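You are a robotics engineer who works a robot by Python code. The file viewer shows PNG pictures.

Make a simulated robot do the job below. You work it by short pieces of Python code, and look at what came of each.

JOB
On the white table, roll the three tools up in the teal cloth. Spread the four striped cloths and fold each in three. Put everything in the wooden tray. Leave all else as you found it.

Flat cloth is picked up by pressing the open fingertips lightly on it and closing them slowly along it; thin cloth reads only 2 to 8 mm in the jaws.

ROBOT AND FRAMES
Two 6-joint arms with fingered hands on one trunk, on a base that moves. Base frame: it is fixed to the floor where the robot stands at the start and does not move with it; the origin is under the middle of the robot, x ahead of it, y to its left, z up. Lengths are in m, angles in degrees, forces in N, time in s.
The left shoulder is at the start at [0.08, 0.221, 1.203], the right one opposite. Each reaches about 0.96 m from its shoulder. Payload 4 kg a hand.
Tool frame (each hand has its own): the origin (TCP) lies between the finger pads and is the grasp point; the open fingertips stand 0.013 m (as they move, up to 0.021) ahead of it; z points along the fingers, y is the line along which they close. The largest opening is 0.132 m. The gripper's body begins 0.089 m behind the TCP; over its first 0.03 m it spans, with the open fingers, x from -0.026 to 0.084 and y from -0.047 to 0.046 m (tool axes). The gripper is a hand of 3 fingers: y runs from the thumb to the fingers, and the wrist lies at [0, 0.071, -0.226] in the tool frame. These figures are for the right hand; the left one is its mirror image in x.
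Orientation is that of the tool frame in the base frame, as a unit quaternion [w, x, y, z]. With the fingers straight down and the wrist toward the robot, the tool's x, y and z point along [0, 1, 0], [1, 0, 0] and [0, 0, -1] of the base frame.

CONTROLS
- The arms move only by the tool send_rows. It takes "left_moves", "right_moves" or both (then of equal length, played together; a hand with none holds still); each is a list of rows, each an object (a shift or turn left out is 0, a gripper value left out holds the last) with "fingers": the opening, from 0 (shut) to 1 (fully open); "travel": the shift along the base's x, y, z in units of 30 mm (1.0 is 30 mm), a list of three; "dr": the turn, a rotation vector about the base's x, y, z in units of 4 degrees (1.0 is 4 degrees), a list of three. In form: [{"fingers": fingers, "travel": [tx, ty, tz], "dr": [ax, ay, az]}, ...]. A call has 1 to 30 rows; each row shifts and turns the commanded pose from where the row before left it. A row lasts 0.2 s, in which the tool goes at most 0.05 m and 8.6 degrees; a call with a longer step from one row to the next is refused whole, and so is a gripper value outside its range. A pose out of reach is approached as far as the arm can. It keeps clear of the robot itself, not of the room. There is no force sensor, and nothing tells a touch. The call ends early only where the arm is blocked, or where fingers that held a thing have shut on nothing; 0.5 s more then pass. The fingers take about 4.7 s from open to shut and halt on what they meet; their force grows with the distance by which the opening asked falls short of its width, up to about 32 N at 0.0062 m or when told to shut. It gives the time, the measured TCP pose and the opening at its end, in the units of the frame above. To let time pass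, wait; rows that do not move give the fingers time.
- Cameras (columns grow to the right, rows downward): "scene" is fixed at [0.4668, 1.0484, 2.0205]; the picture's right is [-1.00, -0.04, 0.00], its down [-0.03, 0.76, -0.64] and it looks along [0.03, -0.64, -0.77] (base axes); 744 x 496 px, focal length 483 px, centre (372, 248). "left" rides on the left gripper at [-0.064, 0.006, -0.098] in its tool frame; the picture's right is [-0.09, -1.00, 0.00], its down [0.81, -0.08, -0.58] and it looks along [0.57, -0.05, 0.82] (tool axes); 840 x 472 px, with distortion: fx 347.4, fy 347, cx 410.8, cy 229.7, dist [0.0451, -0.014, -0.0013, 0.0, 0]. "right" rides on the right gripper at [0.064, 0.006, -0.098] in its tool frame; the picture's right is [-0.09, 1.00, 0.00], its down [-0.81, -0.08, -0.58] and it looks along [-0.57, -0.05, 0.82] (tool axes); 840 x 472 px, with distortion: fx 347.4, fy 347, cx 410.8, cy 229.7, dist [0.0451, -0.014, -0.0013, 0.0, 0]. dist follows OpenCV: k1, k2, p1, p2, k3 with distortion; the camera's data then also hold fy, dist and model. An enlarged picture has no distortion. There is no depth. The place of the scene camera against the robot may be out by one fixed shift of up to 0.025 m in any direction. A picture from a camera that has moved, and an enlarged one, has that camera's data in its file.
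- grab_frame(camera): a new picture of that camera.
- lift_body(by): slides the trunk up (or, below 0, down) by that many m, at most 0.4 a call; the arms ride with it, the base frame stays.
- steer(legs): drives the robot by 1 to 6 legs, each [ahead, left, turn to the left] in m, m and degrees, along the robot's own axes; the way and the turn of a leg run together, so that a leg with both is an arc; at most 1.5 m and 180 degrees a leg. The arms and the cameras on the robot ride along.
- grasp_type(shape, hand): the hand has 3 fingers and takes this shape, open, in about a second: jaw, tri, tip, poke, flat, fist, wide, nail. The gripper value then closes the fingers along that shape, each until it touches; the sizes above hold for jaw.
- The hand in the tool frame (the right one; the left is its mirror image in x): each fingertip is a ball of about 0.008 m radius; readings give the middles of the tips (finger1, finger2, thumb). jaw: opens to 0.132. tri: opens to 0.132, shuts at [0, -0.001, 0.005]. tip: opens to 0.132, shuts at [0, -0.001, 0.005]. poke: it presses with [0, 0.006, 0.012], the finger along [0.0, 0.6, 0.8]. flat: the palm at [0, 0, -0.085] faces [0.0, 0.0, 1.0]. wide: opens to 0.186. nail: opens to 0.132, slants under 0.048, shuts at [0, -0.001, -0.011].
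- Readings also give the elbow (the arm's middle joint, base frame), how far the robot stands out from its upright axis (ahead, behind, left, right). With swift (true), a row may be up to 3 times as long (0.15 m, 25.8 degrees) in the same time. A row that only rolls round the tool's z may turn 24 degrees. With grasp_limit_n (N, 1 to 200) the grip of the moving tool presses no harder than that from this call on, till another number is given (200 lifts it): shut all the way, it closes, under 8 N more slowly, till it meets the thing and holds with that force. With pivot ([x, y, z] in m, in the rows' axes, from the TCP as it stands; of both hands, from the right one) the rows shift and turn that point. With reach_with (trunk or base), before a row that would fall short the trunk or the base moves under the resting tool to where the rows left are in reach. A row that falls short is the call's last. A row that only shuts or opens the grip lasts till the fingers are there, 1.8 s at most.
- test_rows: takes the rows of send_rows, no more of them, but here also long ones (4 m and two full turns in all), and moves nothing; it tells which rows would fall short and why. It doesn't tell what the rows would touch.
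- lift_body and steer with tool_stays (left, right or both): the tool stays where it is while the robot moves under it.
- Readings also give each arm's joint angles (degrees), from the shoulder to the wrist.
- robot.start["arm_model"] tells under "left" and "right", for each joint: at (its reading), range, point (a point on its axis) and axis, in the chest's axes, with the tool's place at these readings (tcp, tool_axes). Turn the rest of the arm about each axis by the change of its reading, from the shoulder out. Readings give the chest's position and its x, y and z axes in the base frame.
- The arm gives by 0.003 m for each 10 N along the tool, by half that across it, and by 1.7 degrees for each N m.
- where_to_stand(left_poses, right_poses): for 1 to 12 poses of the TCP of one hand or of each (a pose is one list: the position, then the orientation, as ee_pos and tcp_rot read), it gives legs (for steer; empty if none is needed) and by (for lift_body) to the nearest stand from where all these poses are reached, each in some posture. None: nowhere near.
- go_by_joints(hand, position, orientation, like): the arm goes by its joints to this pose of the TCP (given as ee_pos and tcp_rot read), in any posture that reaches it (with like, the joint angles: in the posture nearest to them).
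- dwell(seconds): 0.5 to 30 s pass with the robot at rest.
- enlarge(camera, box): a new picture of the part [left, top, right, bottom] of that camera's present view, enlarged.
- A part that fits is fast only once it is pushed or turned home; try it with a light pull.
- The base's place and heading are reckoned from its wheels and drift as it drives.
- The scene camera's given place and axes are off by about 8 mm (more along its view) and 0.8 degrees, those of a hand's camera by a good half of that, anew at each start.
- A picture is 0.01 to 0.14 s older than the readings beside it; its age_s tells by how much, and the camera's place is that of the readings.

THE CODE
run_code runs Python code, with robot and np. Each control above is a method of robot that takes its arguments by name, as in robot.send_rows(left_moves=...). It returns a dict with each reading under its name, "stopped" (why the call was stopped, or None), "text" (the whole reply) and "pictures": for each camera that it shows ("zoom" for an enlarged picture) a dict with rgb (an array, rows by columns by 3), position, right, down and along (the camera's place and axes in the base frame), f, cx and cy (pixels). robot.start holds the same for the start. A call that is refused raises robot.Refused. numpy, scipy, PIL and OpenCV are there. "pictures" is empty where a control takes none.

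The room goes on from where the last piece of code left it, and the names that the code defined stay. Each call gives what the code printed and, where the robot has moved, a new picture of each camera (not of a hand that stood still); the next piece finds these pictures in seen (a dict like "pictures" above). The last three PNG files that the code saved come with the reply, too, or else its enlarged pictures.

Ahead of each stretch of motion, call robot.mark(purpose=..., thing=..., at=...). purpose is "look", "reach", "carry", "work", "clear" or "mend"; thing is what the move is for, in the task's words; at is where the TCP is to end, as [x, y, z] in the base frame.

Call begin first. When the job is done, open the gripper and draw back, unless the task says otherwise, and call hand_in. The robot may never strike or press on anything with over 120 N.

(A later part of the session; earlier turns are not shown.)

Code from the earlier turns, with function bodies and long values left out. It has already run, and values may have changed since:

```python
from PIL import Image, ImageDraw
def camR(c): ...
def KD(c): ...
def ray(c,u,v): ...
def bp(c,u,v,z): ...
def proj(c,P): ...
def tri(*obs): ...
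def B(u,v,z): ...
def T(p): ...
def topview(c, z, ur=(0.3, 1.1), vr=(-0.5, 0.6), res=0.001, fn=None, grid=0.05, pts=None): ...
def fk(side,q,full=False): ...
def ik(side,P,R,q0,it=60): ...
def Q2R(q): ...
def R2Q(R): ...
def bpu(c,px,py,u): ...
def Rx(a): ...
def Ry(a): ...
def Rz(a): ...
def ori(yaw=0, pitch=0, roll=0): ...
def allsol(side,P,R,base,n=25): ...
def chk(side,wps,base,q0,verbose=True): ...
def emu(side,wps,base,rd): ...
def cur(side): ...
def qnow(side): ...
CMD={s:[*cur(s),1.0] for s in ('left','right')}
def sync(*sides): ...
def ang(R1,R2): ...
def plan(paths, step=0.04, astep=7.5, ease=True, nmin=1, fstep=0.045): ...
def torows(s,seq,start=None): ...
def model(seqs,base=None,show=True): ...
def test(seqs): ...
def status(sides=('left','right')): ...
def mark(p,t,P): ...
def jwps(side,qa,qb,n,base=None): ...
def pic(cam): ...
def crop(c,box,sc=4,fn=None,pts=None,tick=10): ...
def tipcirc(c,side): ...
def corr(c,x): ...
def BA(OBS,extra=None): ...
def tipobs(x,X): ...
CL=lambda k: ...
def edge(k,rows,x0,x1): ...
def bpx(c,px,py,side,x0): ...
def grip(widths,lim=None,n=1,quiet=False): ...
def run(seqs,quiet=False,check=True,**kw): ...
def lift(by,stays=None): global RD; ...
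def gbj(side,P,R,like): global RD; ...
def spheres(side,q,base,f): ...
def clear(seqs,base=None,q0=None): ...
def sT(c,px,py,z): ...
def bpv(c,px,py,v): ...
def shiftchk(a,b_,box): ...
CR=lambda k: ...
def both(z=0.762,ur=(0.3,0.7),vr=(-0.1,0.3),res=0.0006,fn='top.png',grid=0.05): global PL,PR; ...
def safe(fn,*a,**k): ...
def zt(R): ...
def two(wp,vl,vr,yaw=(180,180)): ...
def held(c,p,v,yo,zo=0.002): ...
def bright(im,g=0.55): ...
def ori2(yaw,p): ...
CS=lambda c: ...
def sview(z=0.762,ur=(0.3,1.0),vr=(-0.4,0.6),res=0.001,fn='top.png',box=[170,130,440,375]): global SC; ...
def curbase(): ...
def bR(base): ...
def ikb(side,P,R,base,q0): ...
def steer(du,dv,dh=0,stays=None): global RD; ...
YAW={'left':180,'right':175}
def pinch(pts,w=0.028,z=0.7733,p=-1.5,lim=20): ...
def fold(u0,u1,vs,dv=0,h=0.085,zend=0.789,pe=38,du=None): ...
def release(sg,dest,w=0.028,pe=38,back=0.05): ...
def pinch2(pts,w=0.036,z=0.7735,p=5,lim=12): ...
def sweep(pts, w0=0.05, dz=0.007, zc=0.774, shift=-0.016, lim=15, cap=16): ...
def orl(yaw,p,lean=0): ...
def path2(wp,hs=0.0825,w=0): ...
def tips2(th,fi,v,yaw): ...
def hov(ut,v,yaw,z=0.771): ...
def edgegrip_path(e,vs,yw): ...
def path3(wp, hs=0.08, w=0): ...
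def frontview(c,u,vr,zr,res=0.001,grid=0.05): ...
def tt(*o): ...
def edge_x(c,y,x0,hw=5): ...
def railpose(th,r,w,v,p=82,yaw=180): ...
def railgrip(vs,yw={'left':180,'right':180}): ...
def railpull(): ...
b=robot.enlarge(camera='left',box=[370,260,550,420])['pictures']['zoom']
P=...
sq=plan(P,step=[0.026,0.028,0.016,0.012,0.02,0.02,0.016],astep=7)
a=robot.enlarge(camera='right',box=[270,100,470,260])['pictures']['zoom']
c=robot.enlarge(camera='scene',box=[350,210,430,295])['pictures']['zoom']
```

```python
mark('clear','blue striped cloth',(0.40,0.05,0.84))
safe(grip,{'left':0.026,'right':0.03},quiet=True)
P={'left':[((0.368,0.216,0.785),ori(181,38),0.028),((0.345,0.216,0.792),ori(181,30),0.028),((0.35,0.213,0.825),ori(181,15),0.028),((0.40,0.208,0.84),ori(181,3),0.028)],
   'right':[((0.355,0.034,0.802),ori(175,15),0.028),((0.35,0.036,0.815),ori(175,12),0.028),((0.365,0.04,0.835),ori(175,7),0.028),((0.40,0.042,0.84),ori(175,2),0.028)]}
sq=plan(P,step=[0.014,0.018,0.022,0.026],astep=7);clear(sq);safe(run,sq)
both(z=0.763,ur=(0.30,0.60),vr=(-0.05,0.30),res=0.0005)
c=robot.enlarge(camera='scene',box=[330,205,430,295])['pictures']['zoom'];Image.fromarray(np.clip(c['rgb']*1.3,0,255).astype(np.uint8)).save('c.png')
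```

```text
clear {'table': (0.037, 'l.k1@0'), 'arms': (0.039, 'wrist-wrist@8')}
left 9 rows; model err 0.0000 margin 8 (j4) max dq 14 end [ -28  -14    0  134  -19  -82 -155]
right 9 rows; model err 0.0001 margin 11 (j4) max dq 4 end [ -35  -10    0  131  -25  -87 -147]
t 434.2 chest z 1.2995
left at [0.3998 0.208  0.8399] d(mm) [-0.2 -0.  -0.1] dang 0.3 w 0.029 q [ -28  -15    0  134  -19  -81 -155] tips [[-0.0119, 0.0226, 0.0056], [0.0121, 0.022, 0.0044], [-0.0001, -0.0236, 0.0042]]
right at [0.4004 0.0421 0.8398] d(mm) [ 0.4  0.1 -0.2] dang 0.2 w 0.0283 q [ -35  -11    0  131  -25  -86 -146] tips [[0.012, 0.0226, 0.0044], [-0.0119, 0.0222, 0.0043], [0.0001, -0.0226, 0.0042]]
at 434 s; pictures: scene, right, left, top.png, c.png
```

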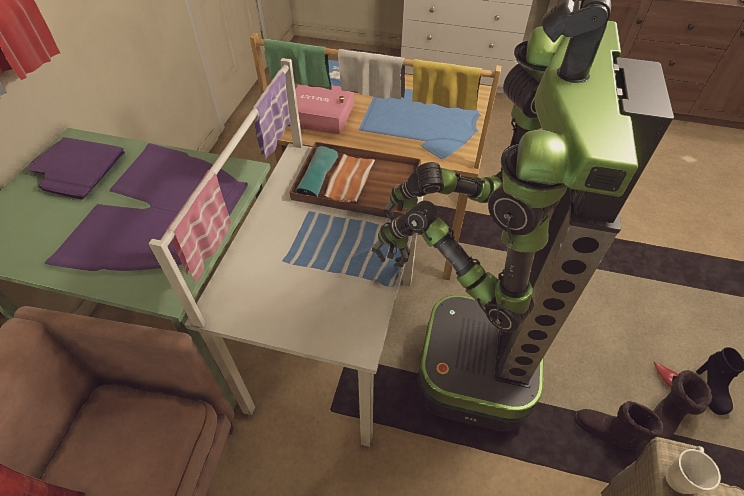

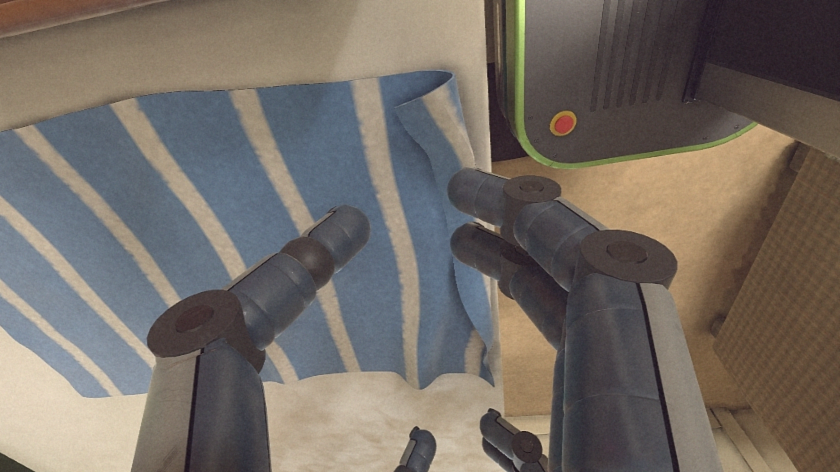

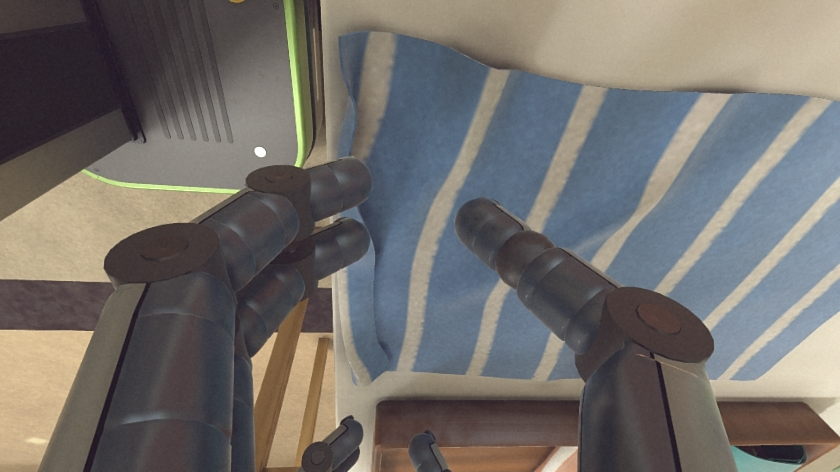

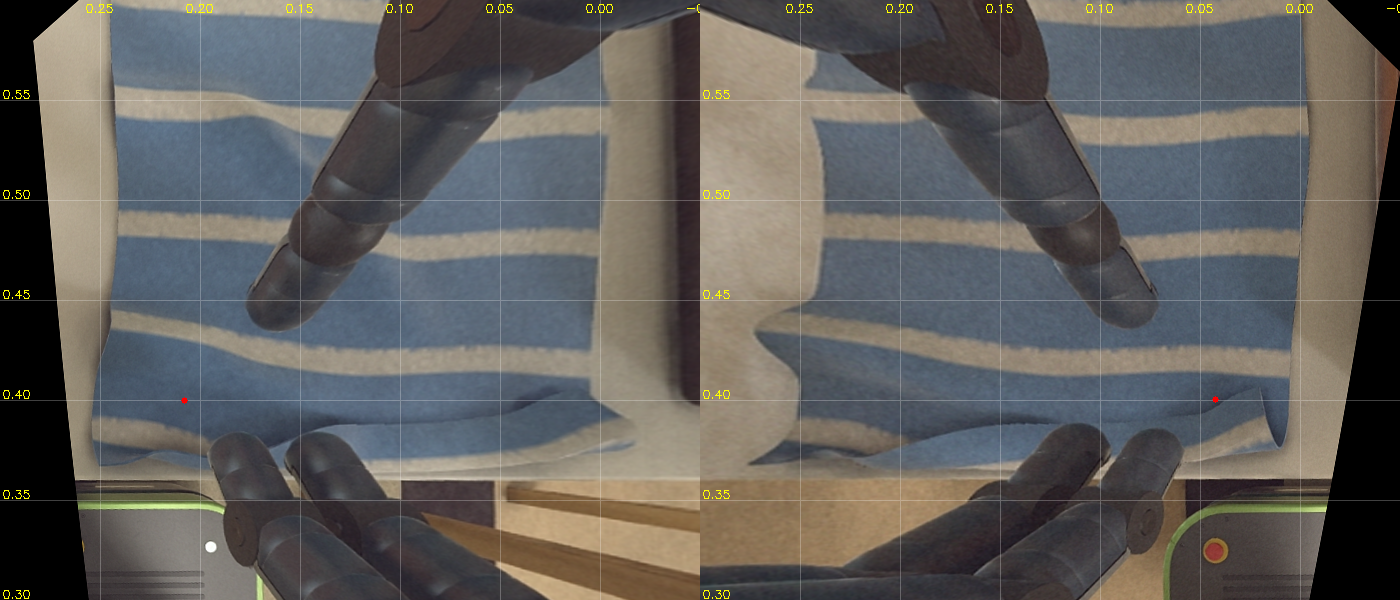

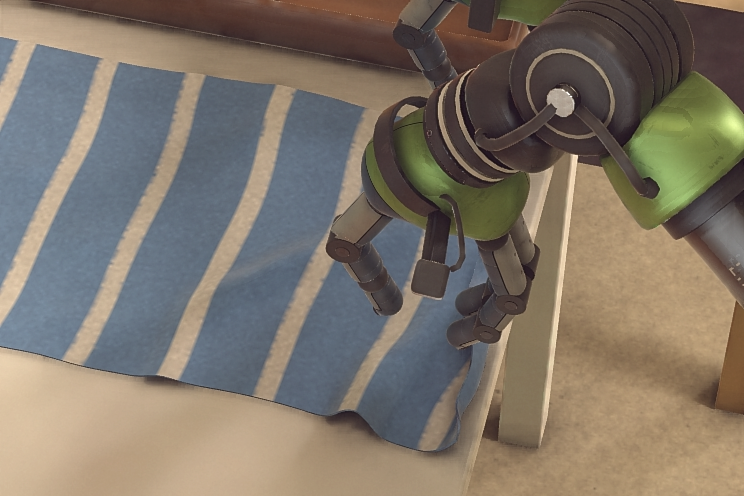

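```python
mark('mend','curled hem of the blue striped cloth',(0.31,0.045,0.78))
def thumbat(u,z,v,p,w,yaw):
    d=np.array([np.cos(np.radians(p)),np.sin(np.radians(p))]);t=np.array([u,z]);return tips2(t,t-d*(w+0.017),v,yaw)
aL=lambda z:((0.485,0.2,z),ori(181,0),0.028)
P={'left':[aL(0.792),aL(0.7738),aL(0.7738),aL(0.7738),aL(0.7738)],
   'right':[thumbat(0.432,0.788,0.042,-12,0.034,175),thumbat(0.43,0.7712,0.042,-12,0.034,175),thumbat(0.375,0.7712,0.042,-12,0.034,175),thumbat(0.352,0.7705,0.042,-10,0.034,175),thumbat(0.333,0.766,0.042,-8,0.034,175)]}
sq=plan(P,step=[0.028,0.008,0.016,0.012,0.012],astep=6);clear(sq);safe(run,sq)
both(z=0.763,ur=(0.30,0.60),vr=(-0.05,0.30),res=0.0005)
c=robot.enlarge(camera='scene',box=[330,205,430,295])['pictures']['zoom'];Image.fromarray(np.clip(c['rgb']*1.3,0,255).astype(np.uint8)).save('c.png')
```

```text
clear {'table': (0.045, 'r.kt@13'), 'arms': (0.034, 'wrist-wrist@3')}
left 14 rows; model err 0.0001 margin 13 (j7) max dq 7 end [ -21   -3    0  113  -15  -73 -158]
right 14 rows; model err 0.0001 margin 18 (j4) max dq 3 end [ -42  -20    0  129  -23  -87 -137]
t 437.5 chest z 1.2994
left at [0.4851 0.1989 0.7747] d(mm) [ 0.1 -1.1  0.9] dang 0.4 w 0.0286 q [ -22   -4    0  113  -15  -72 -158] tips [[-0.0119, 0.0226, 0.0056], [0.0121, 0.022, 0.0044], [-0.0001, -0.0236, 0.0042]]
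right at [0.3085 0.042  0.7735] d(mm) [ 0.2 -0.  -0.5] dang 0.2 w 0.0334 q [ -42  -20    0  129  -23  -86 -137] tips [[0.0126, 0.0252, 0.0046], [-0.0125, 0.0256, 0.0051], [-0.0004, -0.0258, 0.0037]]
at 438 s; pictures: scene, right, left, top.png, c.png
```

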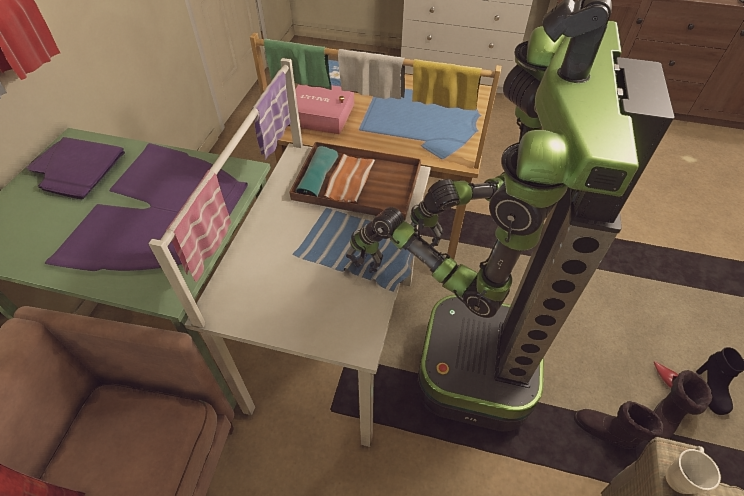

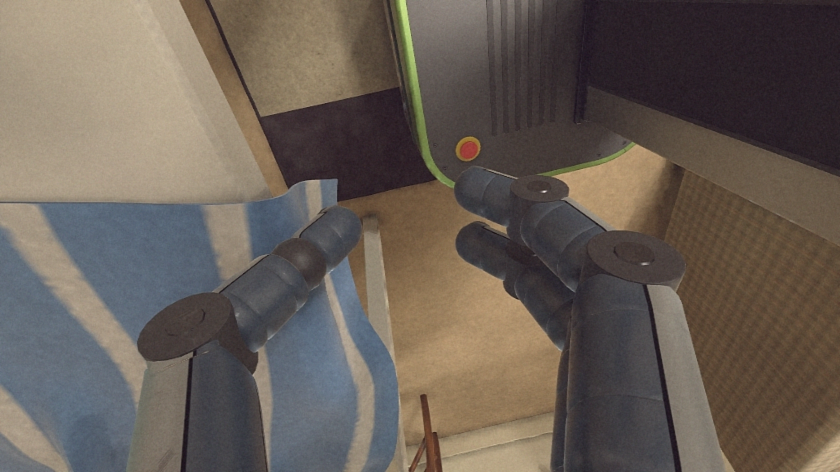

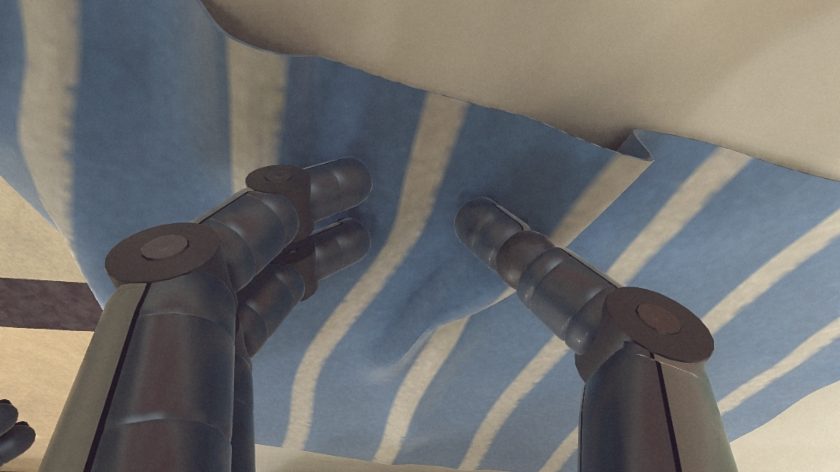

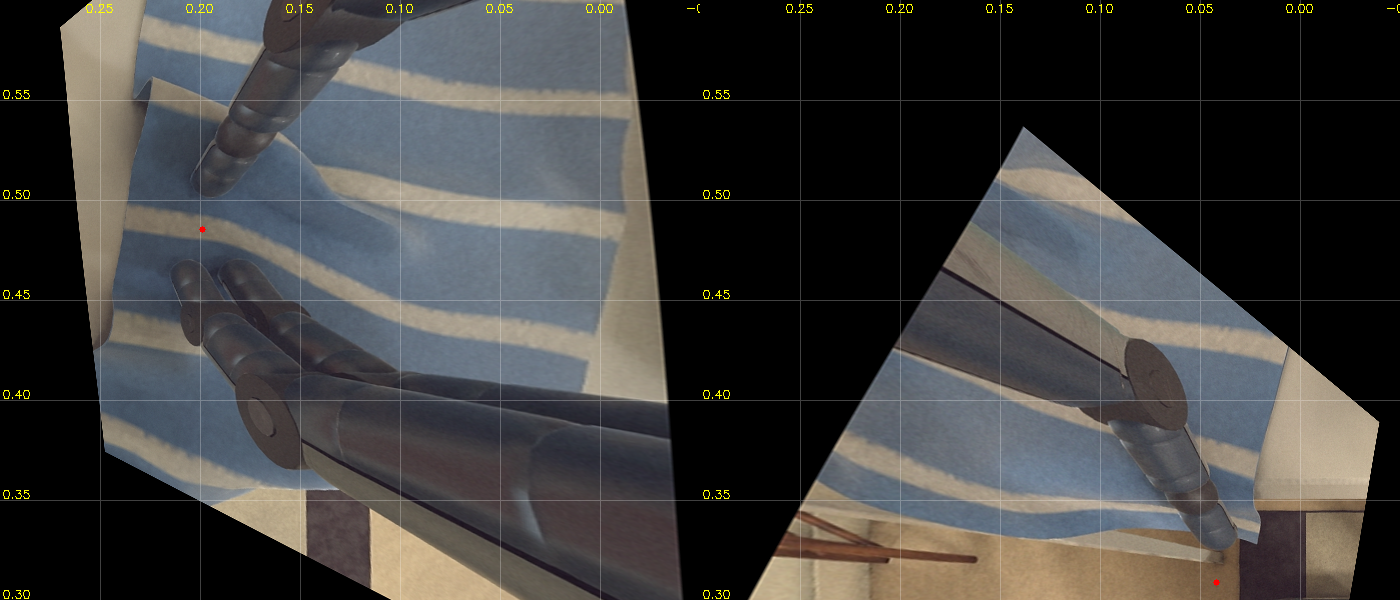

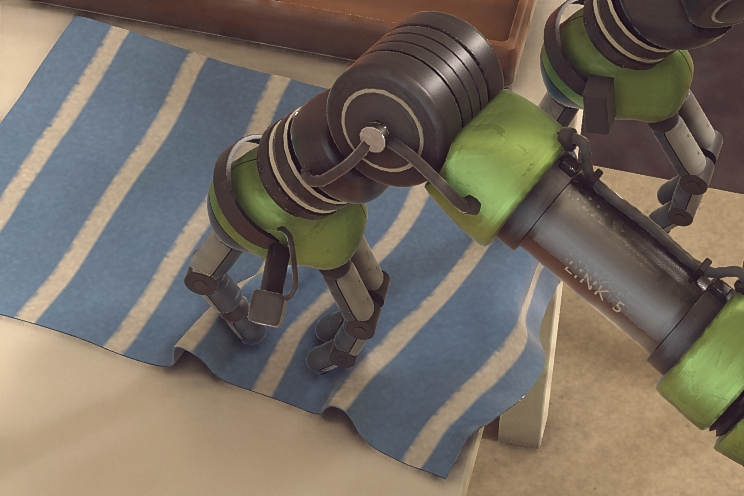

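```python
sview(ur=(0.3,0.85),vr=(-0.1,0.33),res=0.0008,fn='s.png');status()
```

```text
left at [0.4851 0.1989 0.7747] d(mm) [ 0.1 -1.1  0.9] dang 0.4 w 0.0286 q [ -22   -4    0  113  -15  -72 -158] tips [[-0.0119, 0.0226, 0.0056], [0.0121, 0.022, 0.0044], [-0.0001, -0.0236, 0.0042]]
right at [0.3085 0.042  0.7735] d(mm) [ 0.2 -0.  -0.5] dang 0.2 w 0.0334 q [ -42  -20    0  129  -23  -86 -137] tips [[0.0126, 0.0252, 0.0046], [-0.0125, 0.0256, 0.0051], [-0.0004, -0.0258, 0.0037]]
at 438 s; pictures: s.png
```

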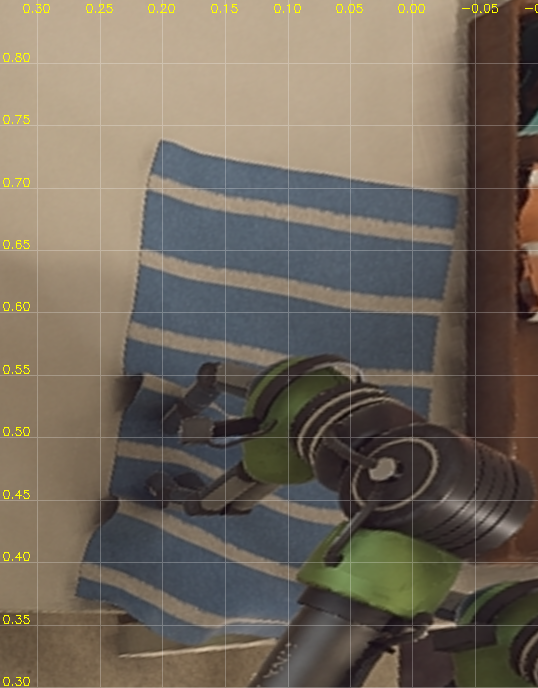

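```python
mark('mend','far hem of the blue striped cloth (pull it flat and square)',(0.685,0.007,0.7733))
P={'left':[((0.495,0.199,0.80),ori(181,0),0.028),((0.58,0.185,0.835),ori(179,0),0.028),((0.708,0.168,0.82),ori(176,0),0.028)],
   'right':[((0.315,0.04,0.815),ori(175,-5),0.03),((0.50,0.025,0.85),ori(173,0),0.028),((0.684,0.007,0.82),ori(170,0),0.028)]}
sq=plan(P,step=[0.018,0.04,0.036],astep=6);clear(sq);safe(run,sq)
both(ur=(0.52,0.80),vr=(-0.08,0.27),res=0.0005)
```

```text
clear {'trayL': (0.033, 'r.f1@13'), 'arms': (0.035, 'wrist-wrist@13')}
left 14 rows; model err 0.0000 margin 4 (j7) max dq 7 end [ -16   32    0   72   -8  -65 -168]
right 14 rows; model err 0.0000 margin 12 (j4) max dq 8 end [ -14   27    0   80  -16  -71 -156]
t 442.5 chest z 1.2994
left at [0.7081 0.1675 0.819 ] d(mm) [ 0.1 -0.5 -1. ] dang 0.3 w 0.0291 q [ -16   31    0   73   -9  -65 -167] tips [[-0.0122, 0.0209, 0.0049], [0.0121, 0.022, 0.0044], [-0.0001, -0.0236, 0.0042]]
right at [0.6845 0.0073 0.8191] d(mm) [ 0.5  0.3 -0.9] dang 0.1 w 0.0286 q [ -14   27    0   81  -16  -71 -155] tips [[0.0119, 0.0219, 0.0053], [-0.012, 0.0223, 0.0055], [0.0002, -0.0246, 0.004]]
at 443 s; pictures: scene, right, left, top.png
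```

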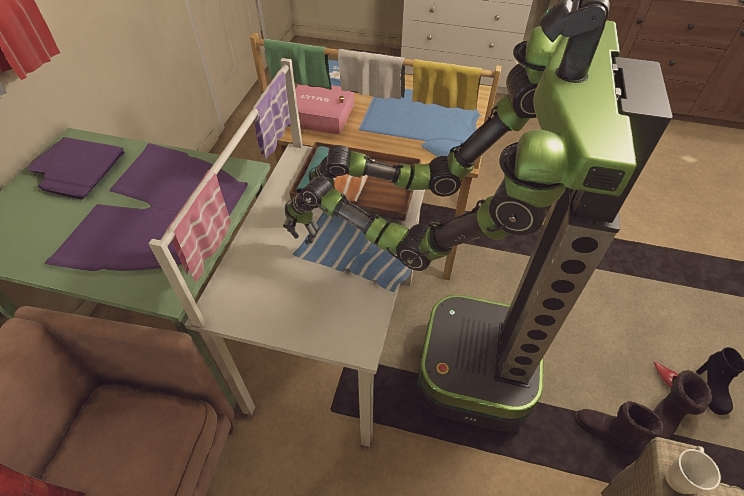

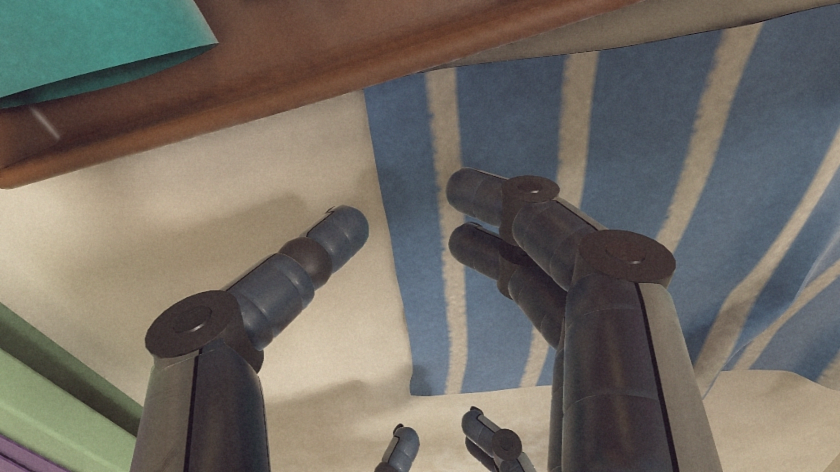

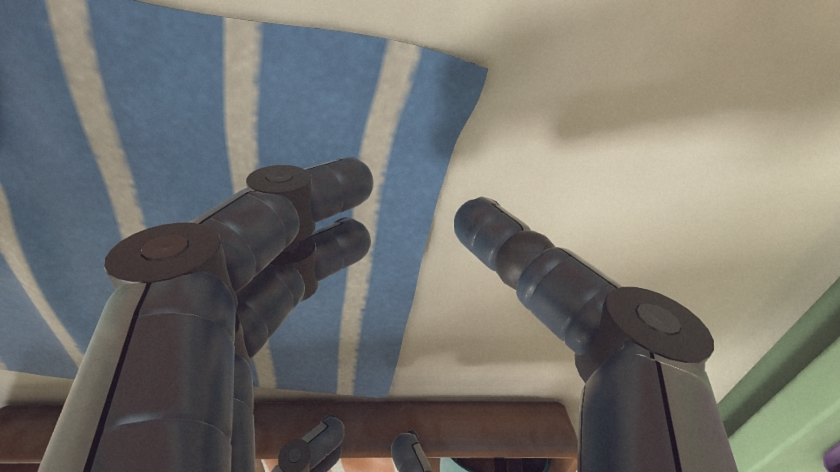

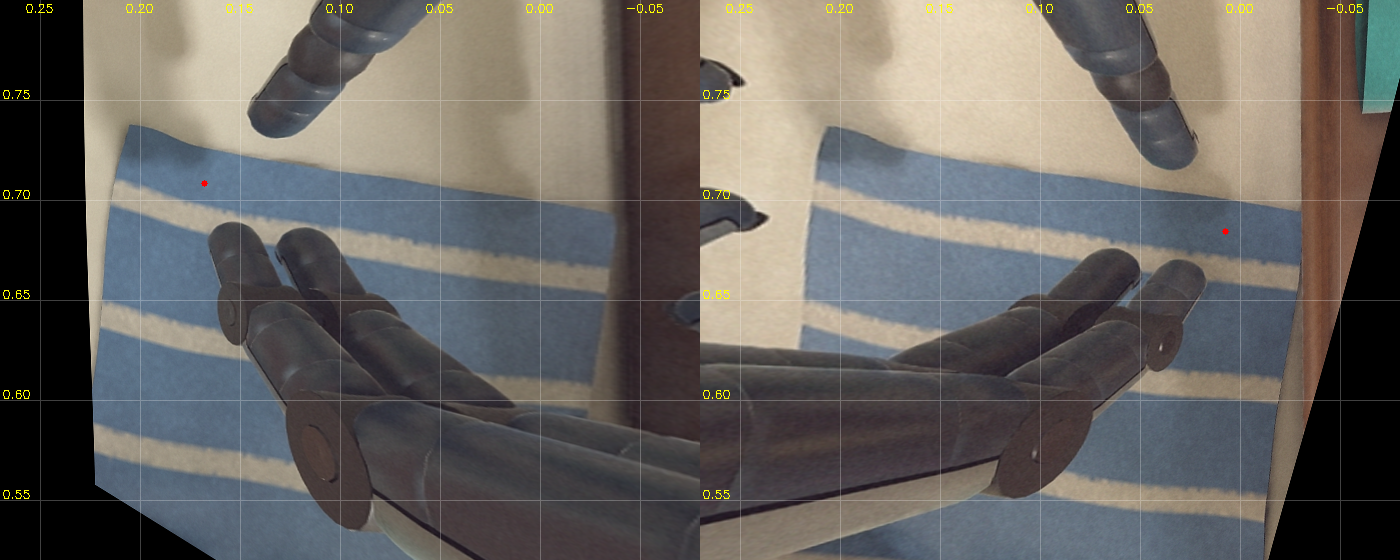

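```python
pinch2({'left':(0.710,0.168,176),'right':(0.684,0.006,170)},w=0.029,z=0.7730,p=2,lim=20)
P={'left':[((0.722,0.178,0.785),ori(177,-2),0),((0.755,0.21,0.789),ori(181,-3),0),((0.777,0.222,0.786),ori(182,-4),0)],
   'right':[((0.70,0.016,0.785),ori(171,-2),0),((0.748,0.046,0.789),ori(174,-3),0),((0.777,0.057,0.786),ori(175,-4),0)]}
sq=plan(P,step=[0.012,0.018,0.014],astep=6);clear(sq);safe(run,sq)
sview(ur=(0.3,0.85),vr=(-0.1,0.33),res=0.0008,fn='s.png');
```

```text
clear {'trayL': (0.03, 'r.f1@1'), 'arms': (0.036, 'wrist-wrist@0')}
left 6 rows; model err 0.0001 margin 5 (j7) max dq 3 end [ -16   33    0   64   -8  -59 -167]
right 6 rows; model err 0.0001 margin 17 (j7) max dq 3 end [ -14   27    0   73  -16  -66 -154]
t 444.3 chest z 1.2996
left at [0.7111 0.1676 0.7746] d(mm) [ 1.1 -0.4  1.6] dang 0.2 w 0.029 q [ -16   33    0   64   -8  -59 -167] tips [[-0.0115, 0.0216, 0.0055], [0.0117, 0.0224, 0.0047], [-0.0006, -0.0219, 0.0042]]
right at [0.684  0.0062 0.7749] d(mm) [-0.   0.2  1.9] dang 0.3 w 0.0291 q [ -14   27    0   73  -16  -65 -154] tips [[0.0121, 0.0227, 0.0042], [-0.012, 0.0223, 0.0055], [0.0002, -0.0246, 0.004]]
left 1 rows; model err 0.0000 margin 5 (j7) max dq 1 end [ -16   33    0   63   -8  -59 -167]
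right 1 rows; model err 0.0000 margin 18 (j7) max dq 1 end [ -14   27    0   73  -16  -65 -154]
t 446.8 chest z 1.2994
left at [0.7106 0.1663 0.7743] d(mm) [ 0.6 -1.7  1.3] dang 0.2 w 0.0 q [ -16   33    0   63   -8  -59 -167] tips [[-0.0118, 0.0046, 0.0055], [0.0124, 0.0056, 0.0048], [-0.0003, -0.0063, 0.0035]]
right at [0.6848 0.0073 0.7754] d(mm) [0.8 1.3 2.4] dang 0.3 w 0.0 q [ -14   27    0   73  -16  -65 -154] tips [[0.0114, 0.0052, 0.0045], [-0.0118, 0.0067, 0.0062], [-0.0002, -0.0073, 0.0047]]
clear {'trayL': (0.029, 'r.f1@0'), 'arms': (0.036, 'wrist-wrist@6')}
left 9 rows; model err 0.0001 margin 5 (j7) max dq 5 end [ -10   48    0   39   -9  -52 -165]
right 9 rows; model err 0.0001 margin 17 (j7) max dq 9 end [ -16   54    0   27  -16  -49 -152]
t 449.6 chest z 1.2994
left at [0.7776 0.2212 0.7854] d(mm) [ 0.6 -0.8 -0.6] dang 0.2 w 0.0 q [ -10   47    0   40   -9  -52 -165] tips [[-0.0126, 0.0034, 0.0051], [0.0127, 0.004, 0.0048], [-0.0003, -0.0063, 0.0035]]
right at [0.7771 0.0595 0.7847] d(mm) [ 0.1  2.5 -1.3] dang 0.2 w 0.0 q [ -16   53    0   30  -16  -49 -152] tips [[0.0121, -0.0017, 0.002], [-0.012, 0.0055, 0.0052], [0.0003, -0.0059, 0.0034]]
at 450 s; pictures: scene, right, left, s.png
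```

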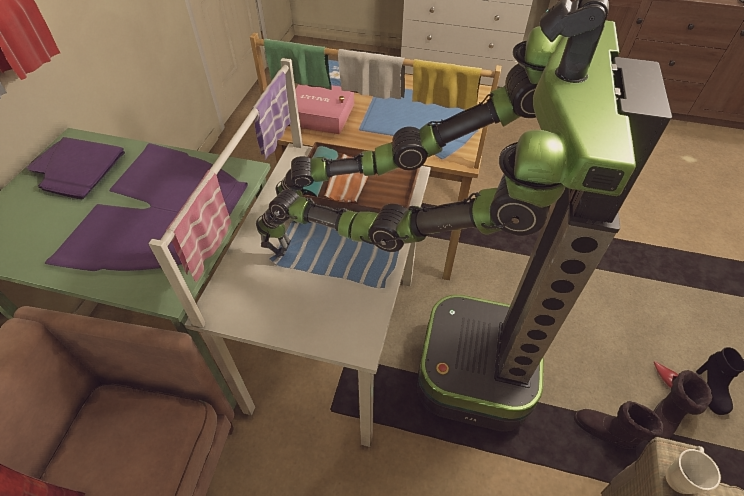

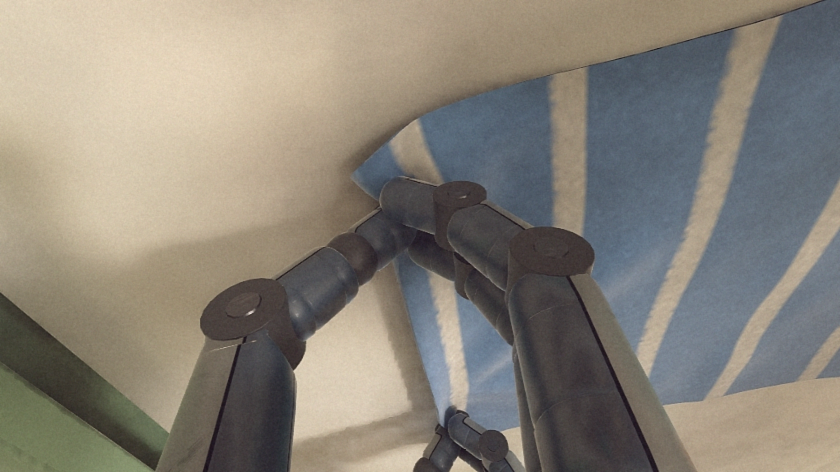

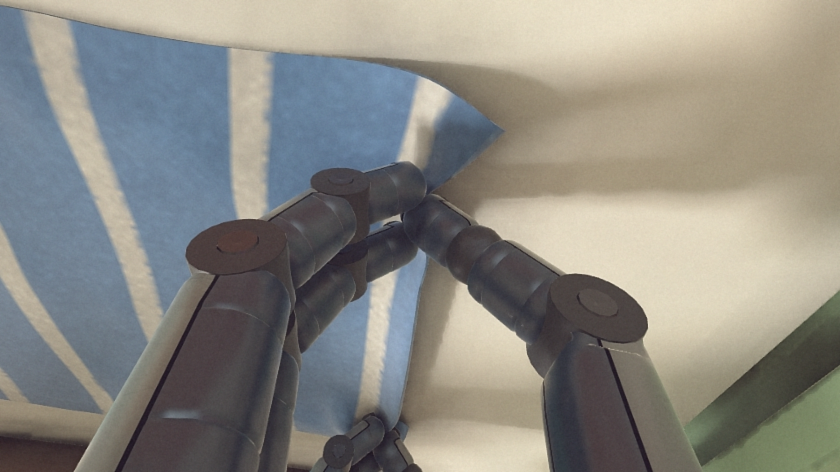

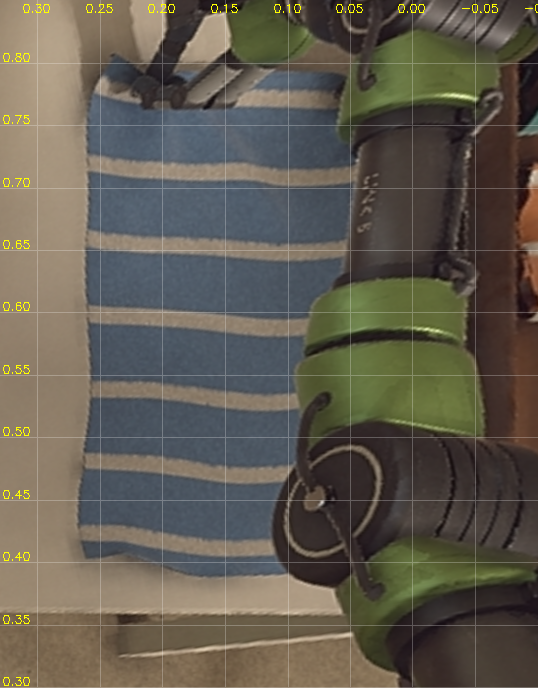

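```python
mark('clear','blue striped cloth (spread)',(0.772,0.056,0.815))
P={s:[((0.779,CMD[s][0][1],0.786),ori(y,-3),0.022),((0.777,CMD[s][0][1],0.80),ori(y,-2),0.032),((0.772,CMD[s][0][1],0.815),ori(y,0),0.04)] for s,y in (('left',182),('right',175))}
sq=plan(P,step=0.012,fstep=0.042);safe(run,sq)
both(ur=(0.55,0.85),vr=(-0.04,0.31),res=0.0005)
sview(ur=(0.3,0.85),vr=(-0.1,0.33),res=0.0008,fn='s.png');
```

```text
left 9 rows; model err 0.0000 margin 6 (j7) max dq 5 end [ -10   41    0   56   -9  -58 -166]
right 9 rows; model err 0.0000 margin 18 (j7) max dq 6 end [ -16   45    0   49  -16  -57 -154]
t 452.0 chest z 1.2994
left at [0.7726 0.2219 0.8141] d(mm) [ 0.6 -0.1 -0.9] dang 0.2 w 0.0395 q [ -10   41    0   55   -9  -57 -166] tips [[-0.0125, 0.0281, 0.0053], [0.0124, 0.0279, 0.0053], [-0.0002, -0.0288, 0.0042]]
right at [0.7717 0.058  0.8144] d(mm) [-0.3  1.  -0.6] dang 0.2 w 0.0393 q [ -16   45    0   49  -16  -56 -154] tips [[0.012, 0.0285, 0.005], [-0.0124, 0.0276, 0.0047], [-0.0007, -0.0286, 0.0038]]
at 452 s; pictures: scene, right, left, top.png, s.png
```

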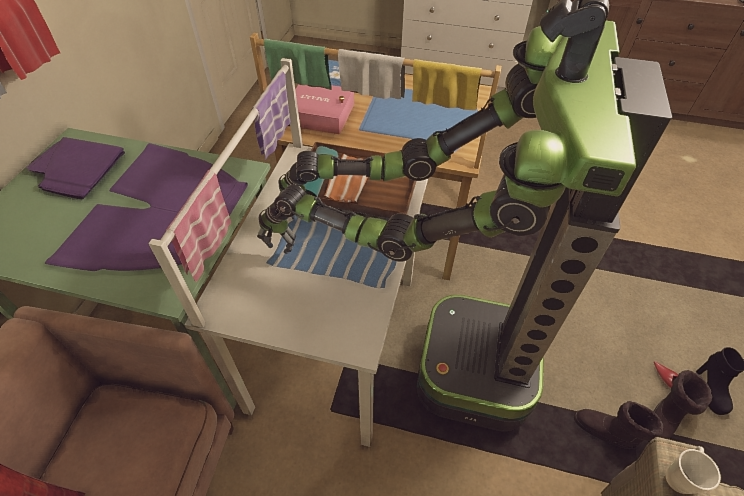

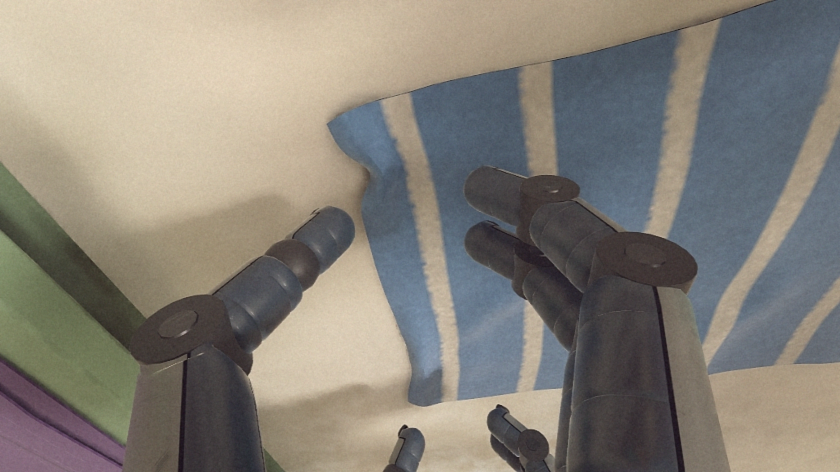

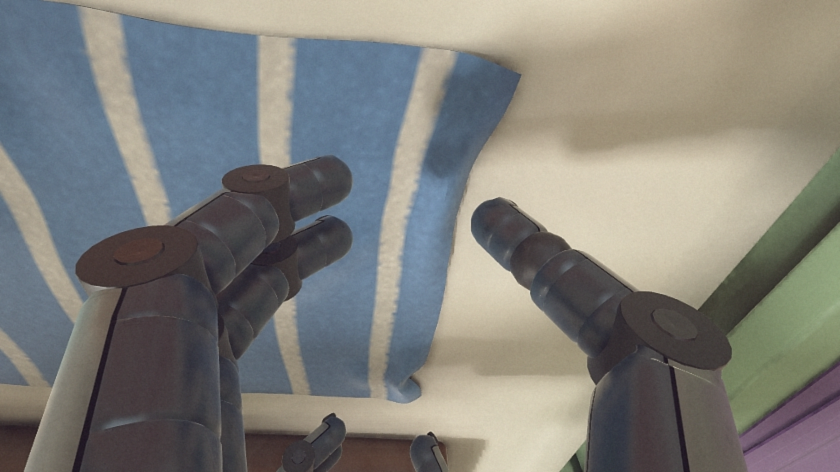

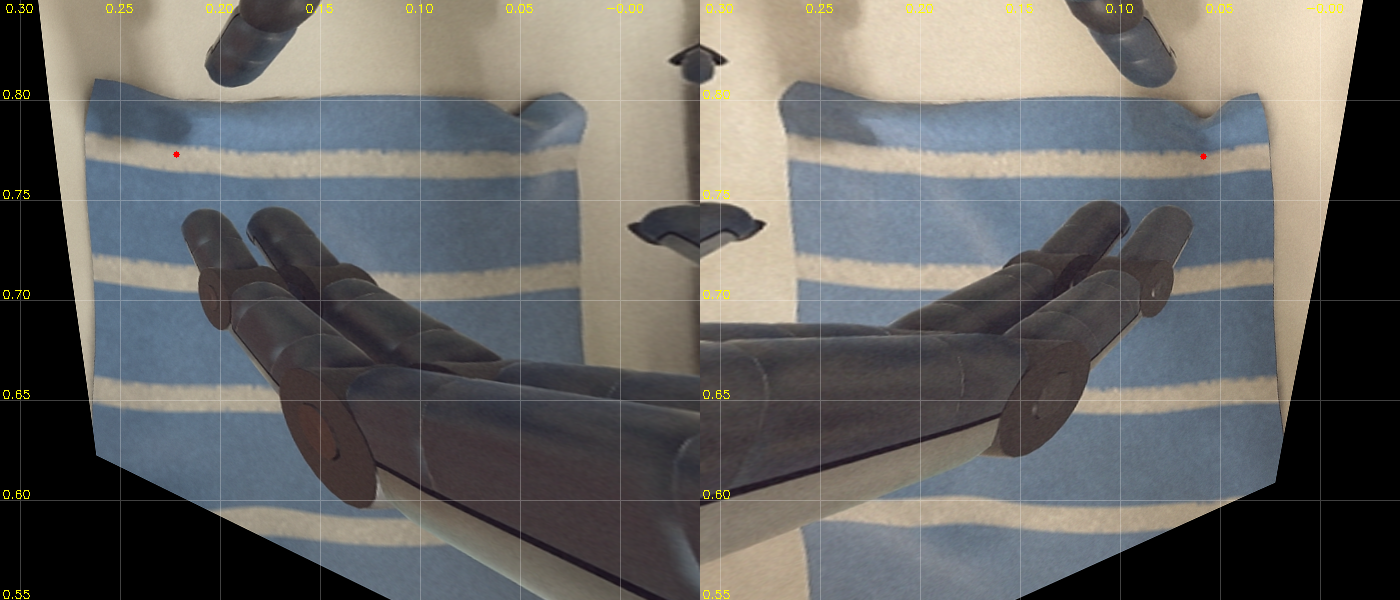

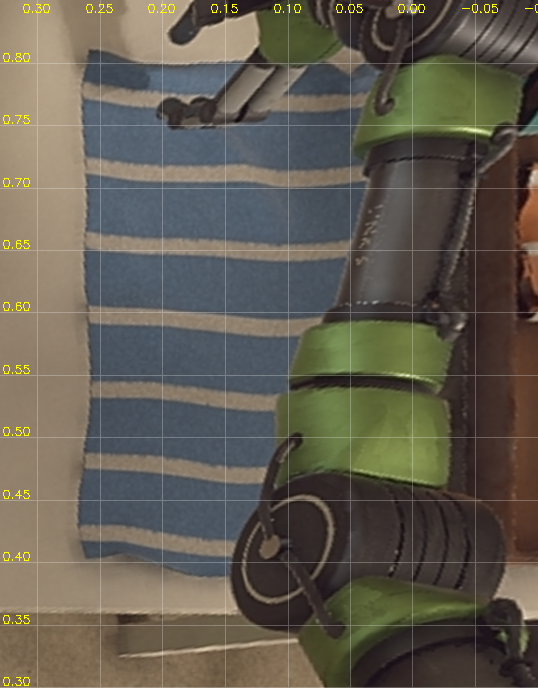

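```python
mark('reach','far hem of the blue striped cloth',(0.775,0.064,0.773))
YAW['left']=182
pinch({'left':(0.779,0.225),'right':(0.775,0.064)},w=0.04,z=0.7732,p=-1.5)
both(ur=(0.50,0.85),vr=(-0.04,0.31),res=0.0006)
```

```text
clear {'arms': (0.032, 'wrist-wrist@2')}
left 5 rows; model err 0.0000 margin 6 (j7) max dq 6 end [ -10   45    0   42   -9  -49 -165]
right 5 rows; model err 0.0000 margin 18 (j7) max dq 7 end [ -16   50    0   32  -18  -48 -150]
t 453.5 chest z 1.2996
left at [0.7797 0.2243 0.7747] d(mm) [ 0.7 -0.7  1.5] dang 0.2 w 0.0396 q [ -10   45    0   41  -10  -49 -164] tips [[-0.0125, 0.0281, 0.0053], [0.0124, 0.0279, 0.0053], [-0.0002, -0.0288, 0.0042]]
right at [0.7754 0.0649 0.7748] d(mm) [0.4 0.9 1.6] dang 0.2 w 0.0394 q [ -16   50    0   32  -18  -47 -150] tips [[0.012, 0.0285, 0.005], [-0.0124, 0.0276, 0.0047], [-0.0007, -0.0286, 0.0038]]
left 1 rows; model err 0.0000 margin 7 (j7) max dq 1 end [ -10   46    0   41   -9  -49 -165]
right 1 rows; model err 0.0000 margin 22 (j7) max dq 1 end [ -16   51    0   31  -18  -47 -150]
t 455.9 chest z 1.2994
left at [0.7803 0.2244 0.7757] d(mm) [ 1.3 -0.6  2.5] dang 0.3 w 0.0 q [ -10   45    0   41  -10  -49 -164] tips [[-0.012, 0.005, 0.0063], [0.0116, 0.0047, 0.0053], [0.0, -0.0099, 0.0038]]
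right at [0.7757 0.0658 0.7756] d(mm) [0.7 1.8 2.4] dang 0.2 w 0.0 q [ -16   50    0   32  -18  -47 -150] tips [[0.0126, 0.0038, 0.0056], [-0.0122, 0.006, 0.006], [-0.0001, -0.0103, 0.0051]]
at 456 s; pictures: scene, right, left, top.png
```

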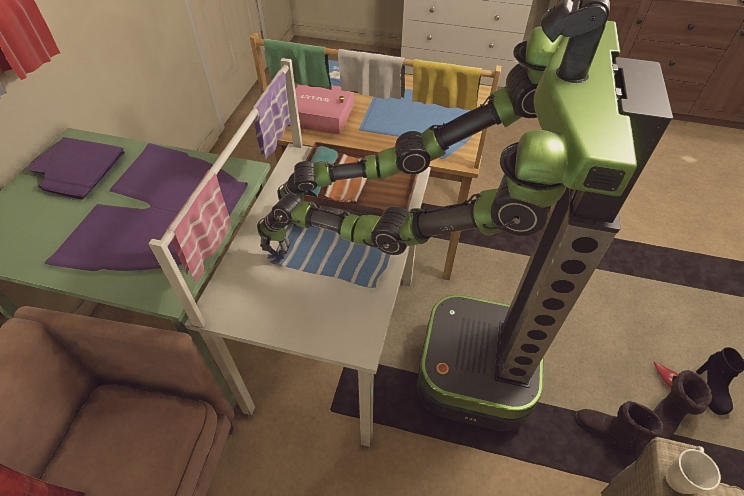

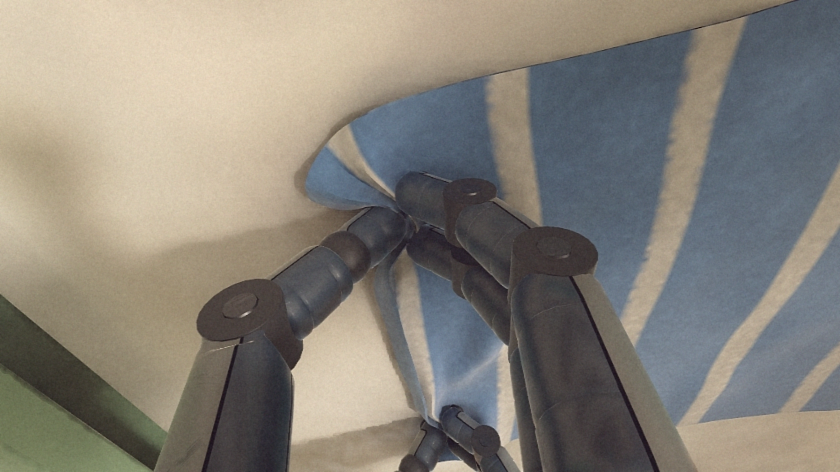

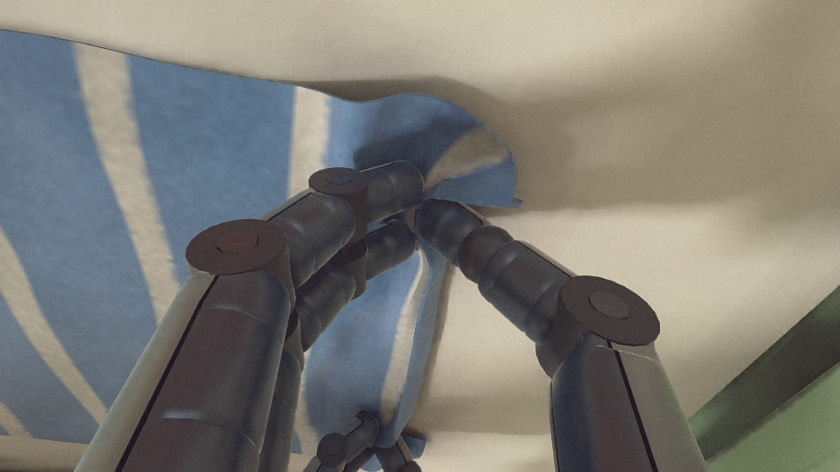

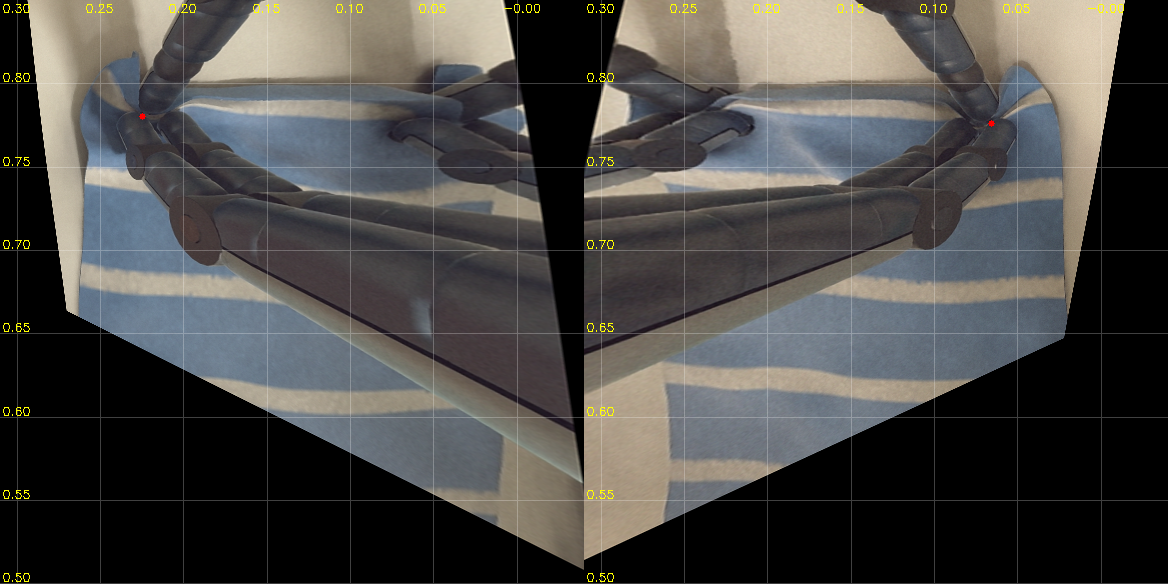

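```python
def release2(sg,dest,pe,zb=0.7805,w=0.03,run_=0.065,wend=None):
    # open while standing the hand up, brush the hem out low, then go on to dest
    mark('clear','the folded edge',dest['right'][0])
    P={}
    for s,(Pd,Rd) in dest.items():
        p=CMD[s][0];y=YAW[s]
        P[s]=[((p[0],p[1],p[2]+0.001),ori(y,sg*(pe-8)),0.016),((p[0]-sg*0.004,p[1],zb+0.002),ori(y,sg*8),0.026),((p[0]-sg*0.02,p[1],zb),ori(y,sg*2),w),((p[0]-sg*run_,p[1],zb),ori(y,0),w),((p[0]-sg*(run_+0.02),p[1],zb+0.025),ori(y,0),w),(Pd,Rd,wend or w)]
    sq=plan(P,step=[0.01,0.01,0.014,0.018,0.02,0.03],astep=7,fstep=0.043);clear(sq);safe(run,sq)
mark('work','blue striped cloth (fold the far third)',(0.585,0.062,0.787))
sq=fold(0.777,0.591,{'left':0.225,'right':0.064},-0.002,h=0.075,zend=0.787,pe=35,du={'left':(0.002,0.006),'right':(-0.002,-0.006)});clear(sq);safe(run,sq)
release2(1,{'left':((0.445,0.226,0.82),ori(181,0)),'right':((0.432,0.062,0.82),ori(175,0))},35,wend=0.034)
both(ur=(0.36,0.74),vr=(-0.03,0.32),res=0.0005)
```

```text
clear {'table': (0.033, 'r.k1@14'), 'arms': (0.032, 'wrist-wrist@0')}
left 15 rows; model err 0.0001 margin 7 (j7) max dq 11 end [ -18   -7    0  105  -40  -31 -138]
right 15 rows; model err 0.0001 margin 20 (j7) max dq 12 end [ -31   -4    0  102  -55  -41 -120]
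t 459.5 chest z 1.2994
left at [0.5971 0.2221 0.7878] d(mm) [ 0.1 -0.9  0.8] dang 0.4 w 0.0 q [ -18   -7    0  105  -40  -30 -137] tips [[-0.012, 0.0051, 0.0057], [0.0111, 0.0063, 0.0059], [0.0, -0.0099, 0.0038]]
right at [0.5845 0.063  0.788 ] d(mm) [-0.5  1.   1. ] dang 0.3 w 0.0 q [ -31   -4    0  102  -56  -41 -119] tips [[0.0126, 0.0038, 0.0056], [-0.0126, 0.0047, 0.0061], [0.0002, -0.0089, 0.0053]]
clear {'table': (0.035, 'r.k1@0'), 'arms': (0.033, 'wrist-wrist@11')}
left 15 rows; model err 0.0000 margin 9 (j7) max dq 8 end [ -20   -8    0  126  -13  -80 -162]
right 15 rows; model err 0.0000 margin 22 (j7) max dq 7 end [ -34   -4    0  123  -24  -86 -146]
t 463.0 chest z 1.2994
left at [0.4455 0.2261 0.8195] d(mm) [ 0.5  0.1 -0.5] dang 0.4 w 0.0335 q [ -20   -9    0  126  -14  -79 -161] tips [[-0.0121, 0.0253, 0.0047], [0.012, 0.0251, 0.0044], [0.0005, -0.0253, 0.004]]
right at [0.4323 0.0629 0.8198] d(mm) [ 0.3  0.9 -0.2] dang 0.1 w 0.0325 q [ -34   -5    0  122  -24  -85 -146] tips [[0.012, 0.0254, 0.0054], [-0.0126, 0.0249, 0.0052], [0.0002, -0.0261, 0.004]]
at 463 s; pictures: scene, right, left, top.png
```

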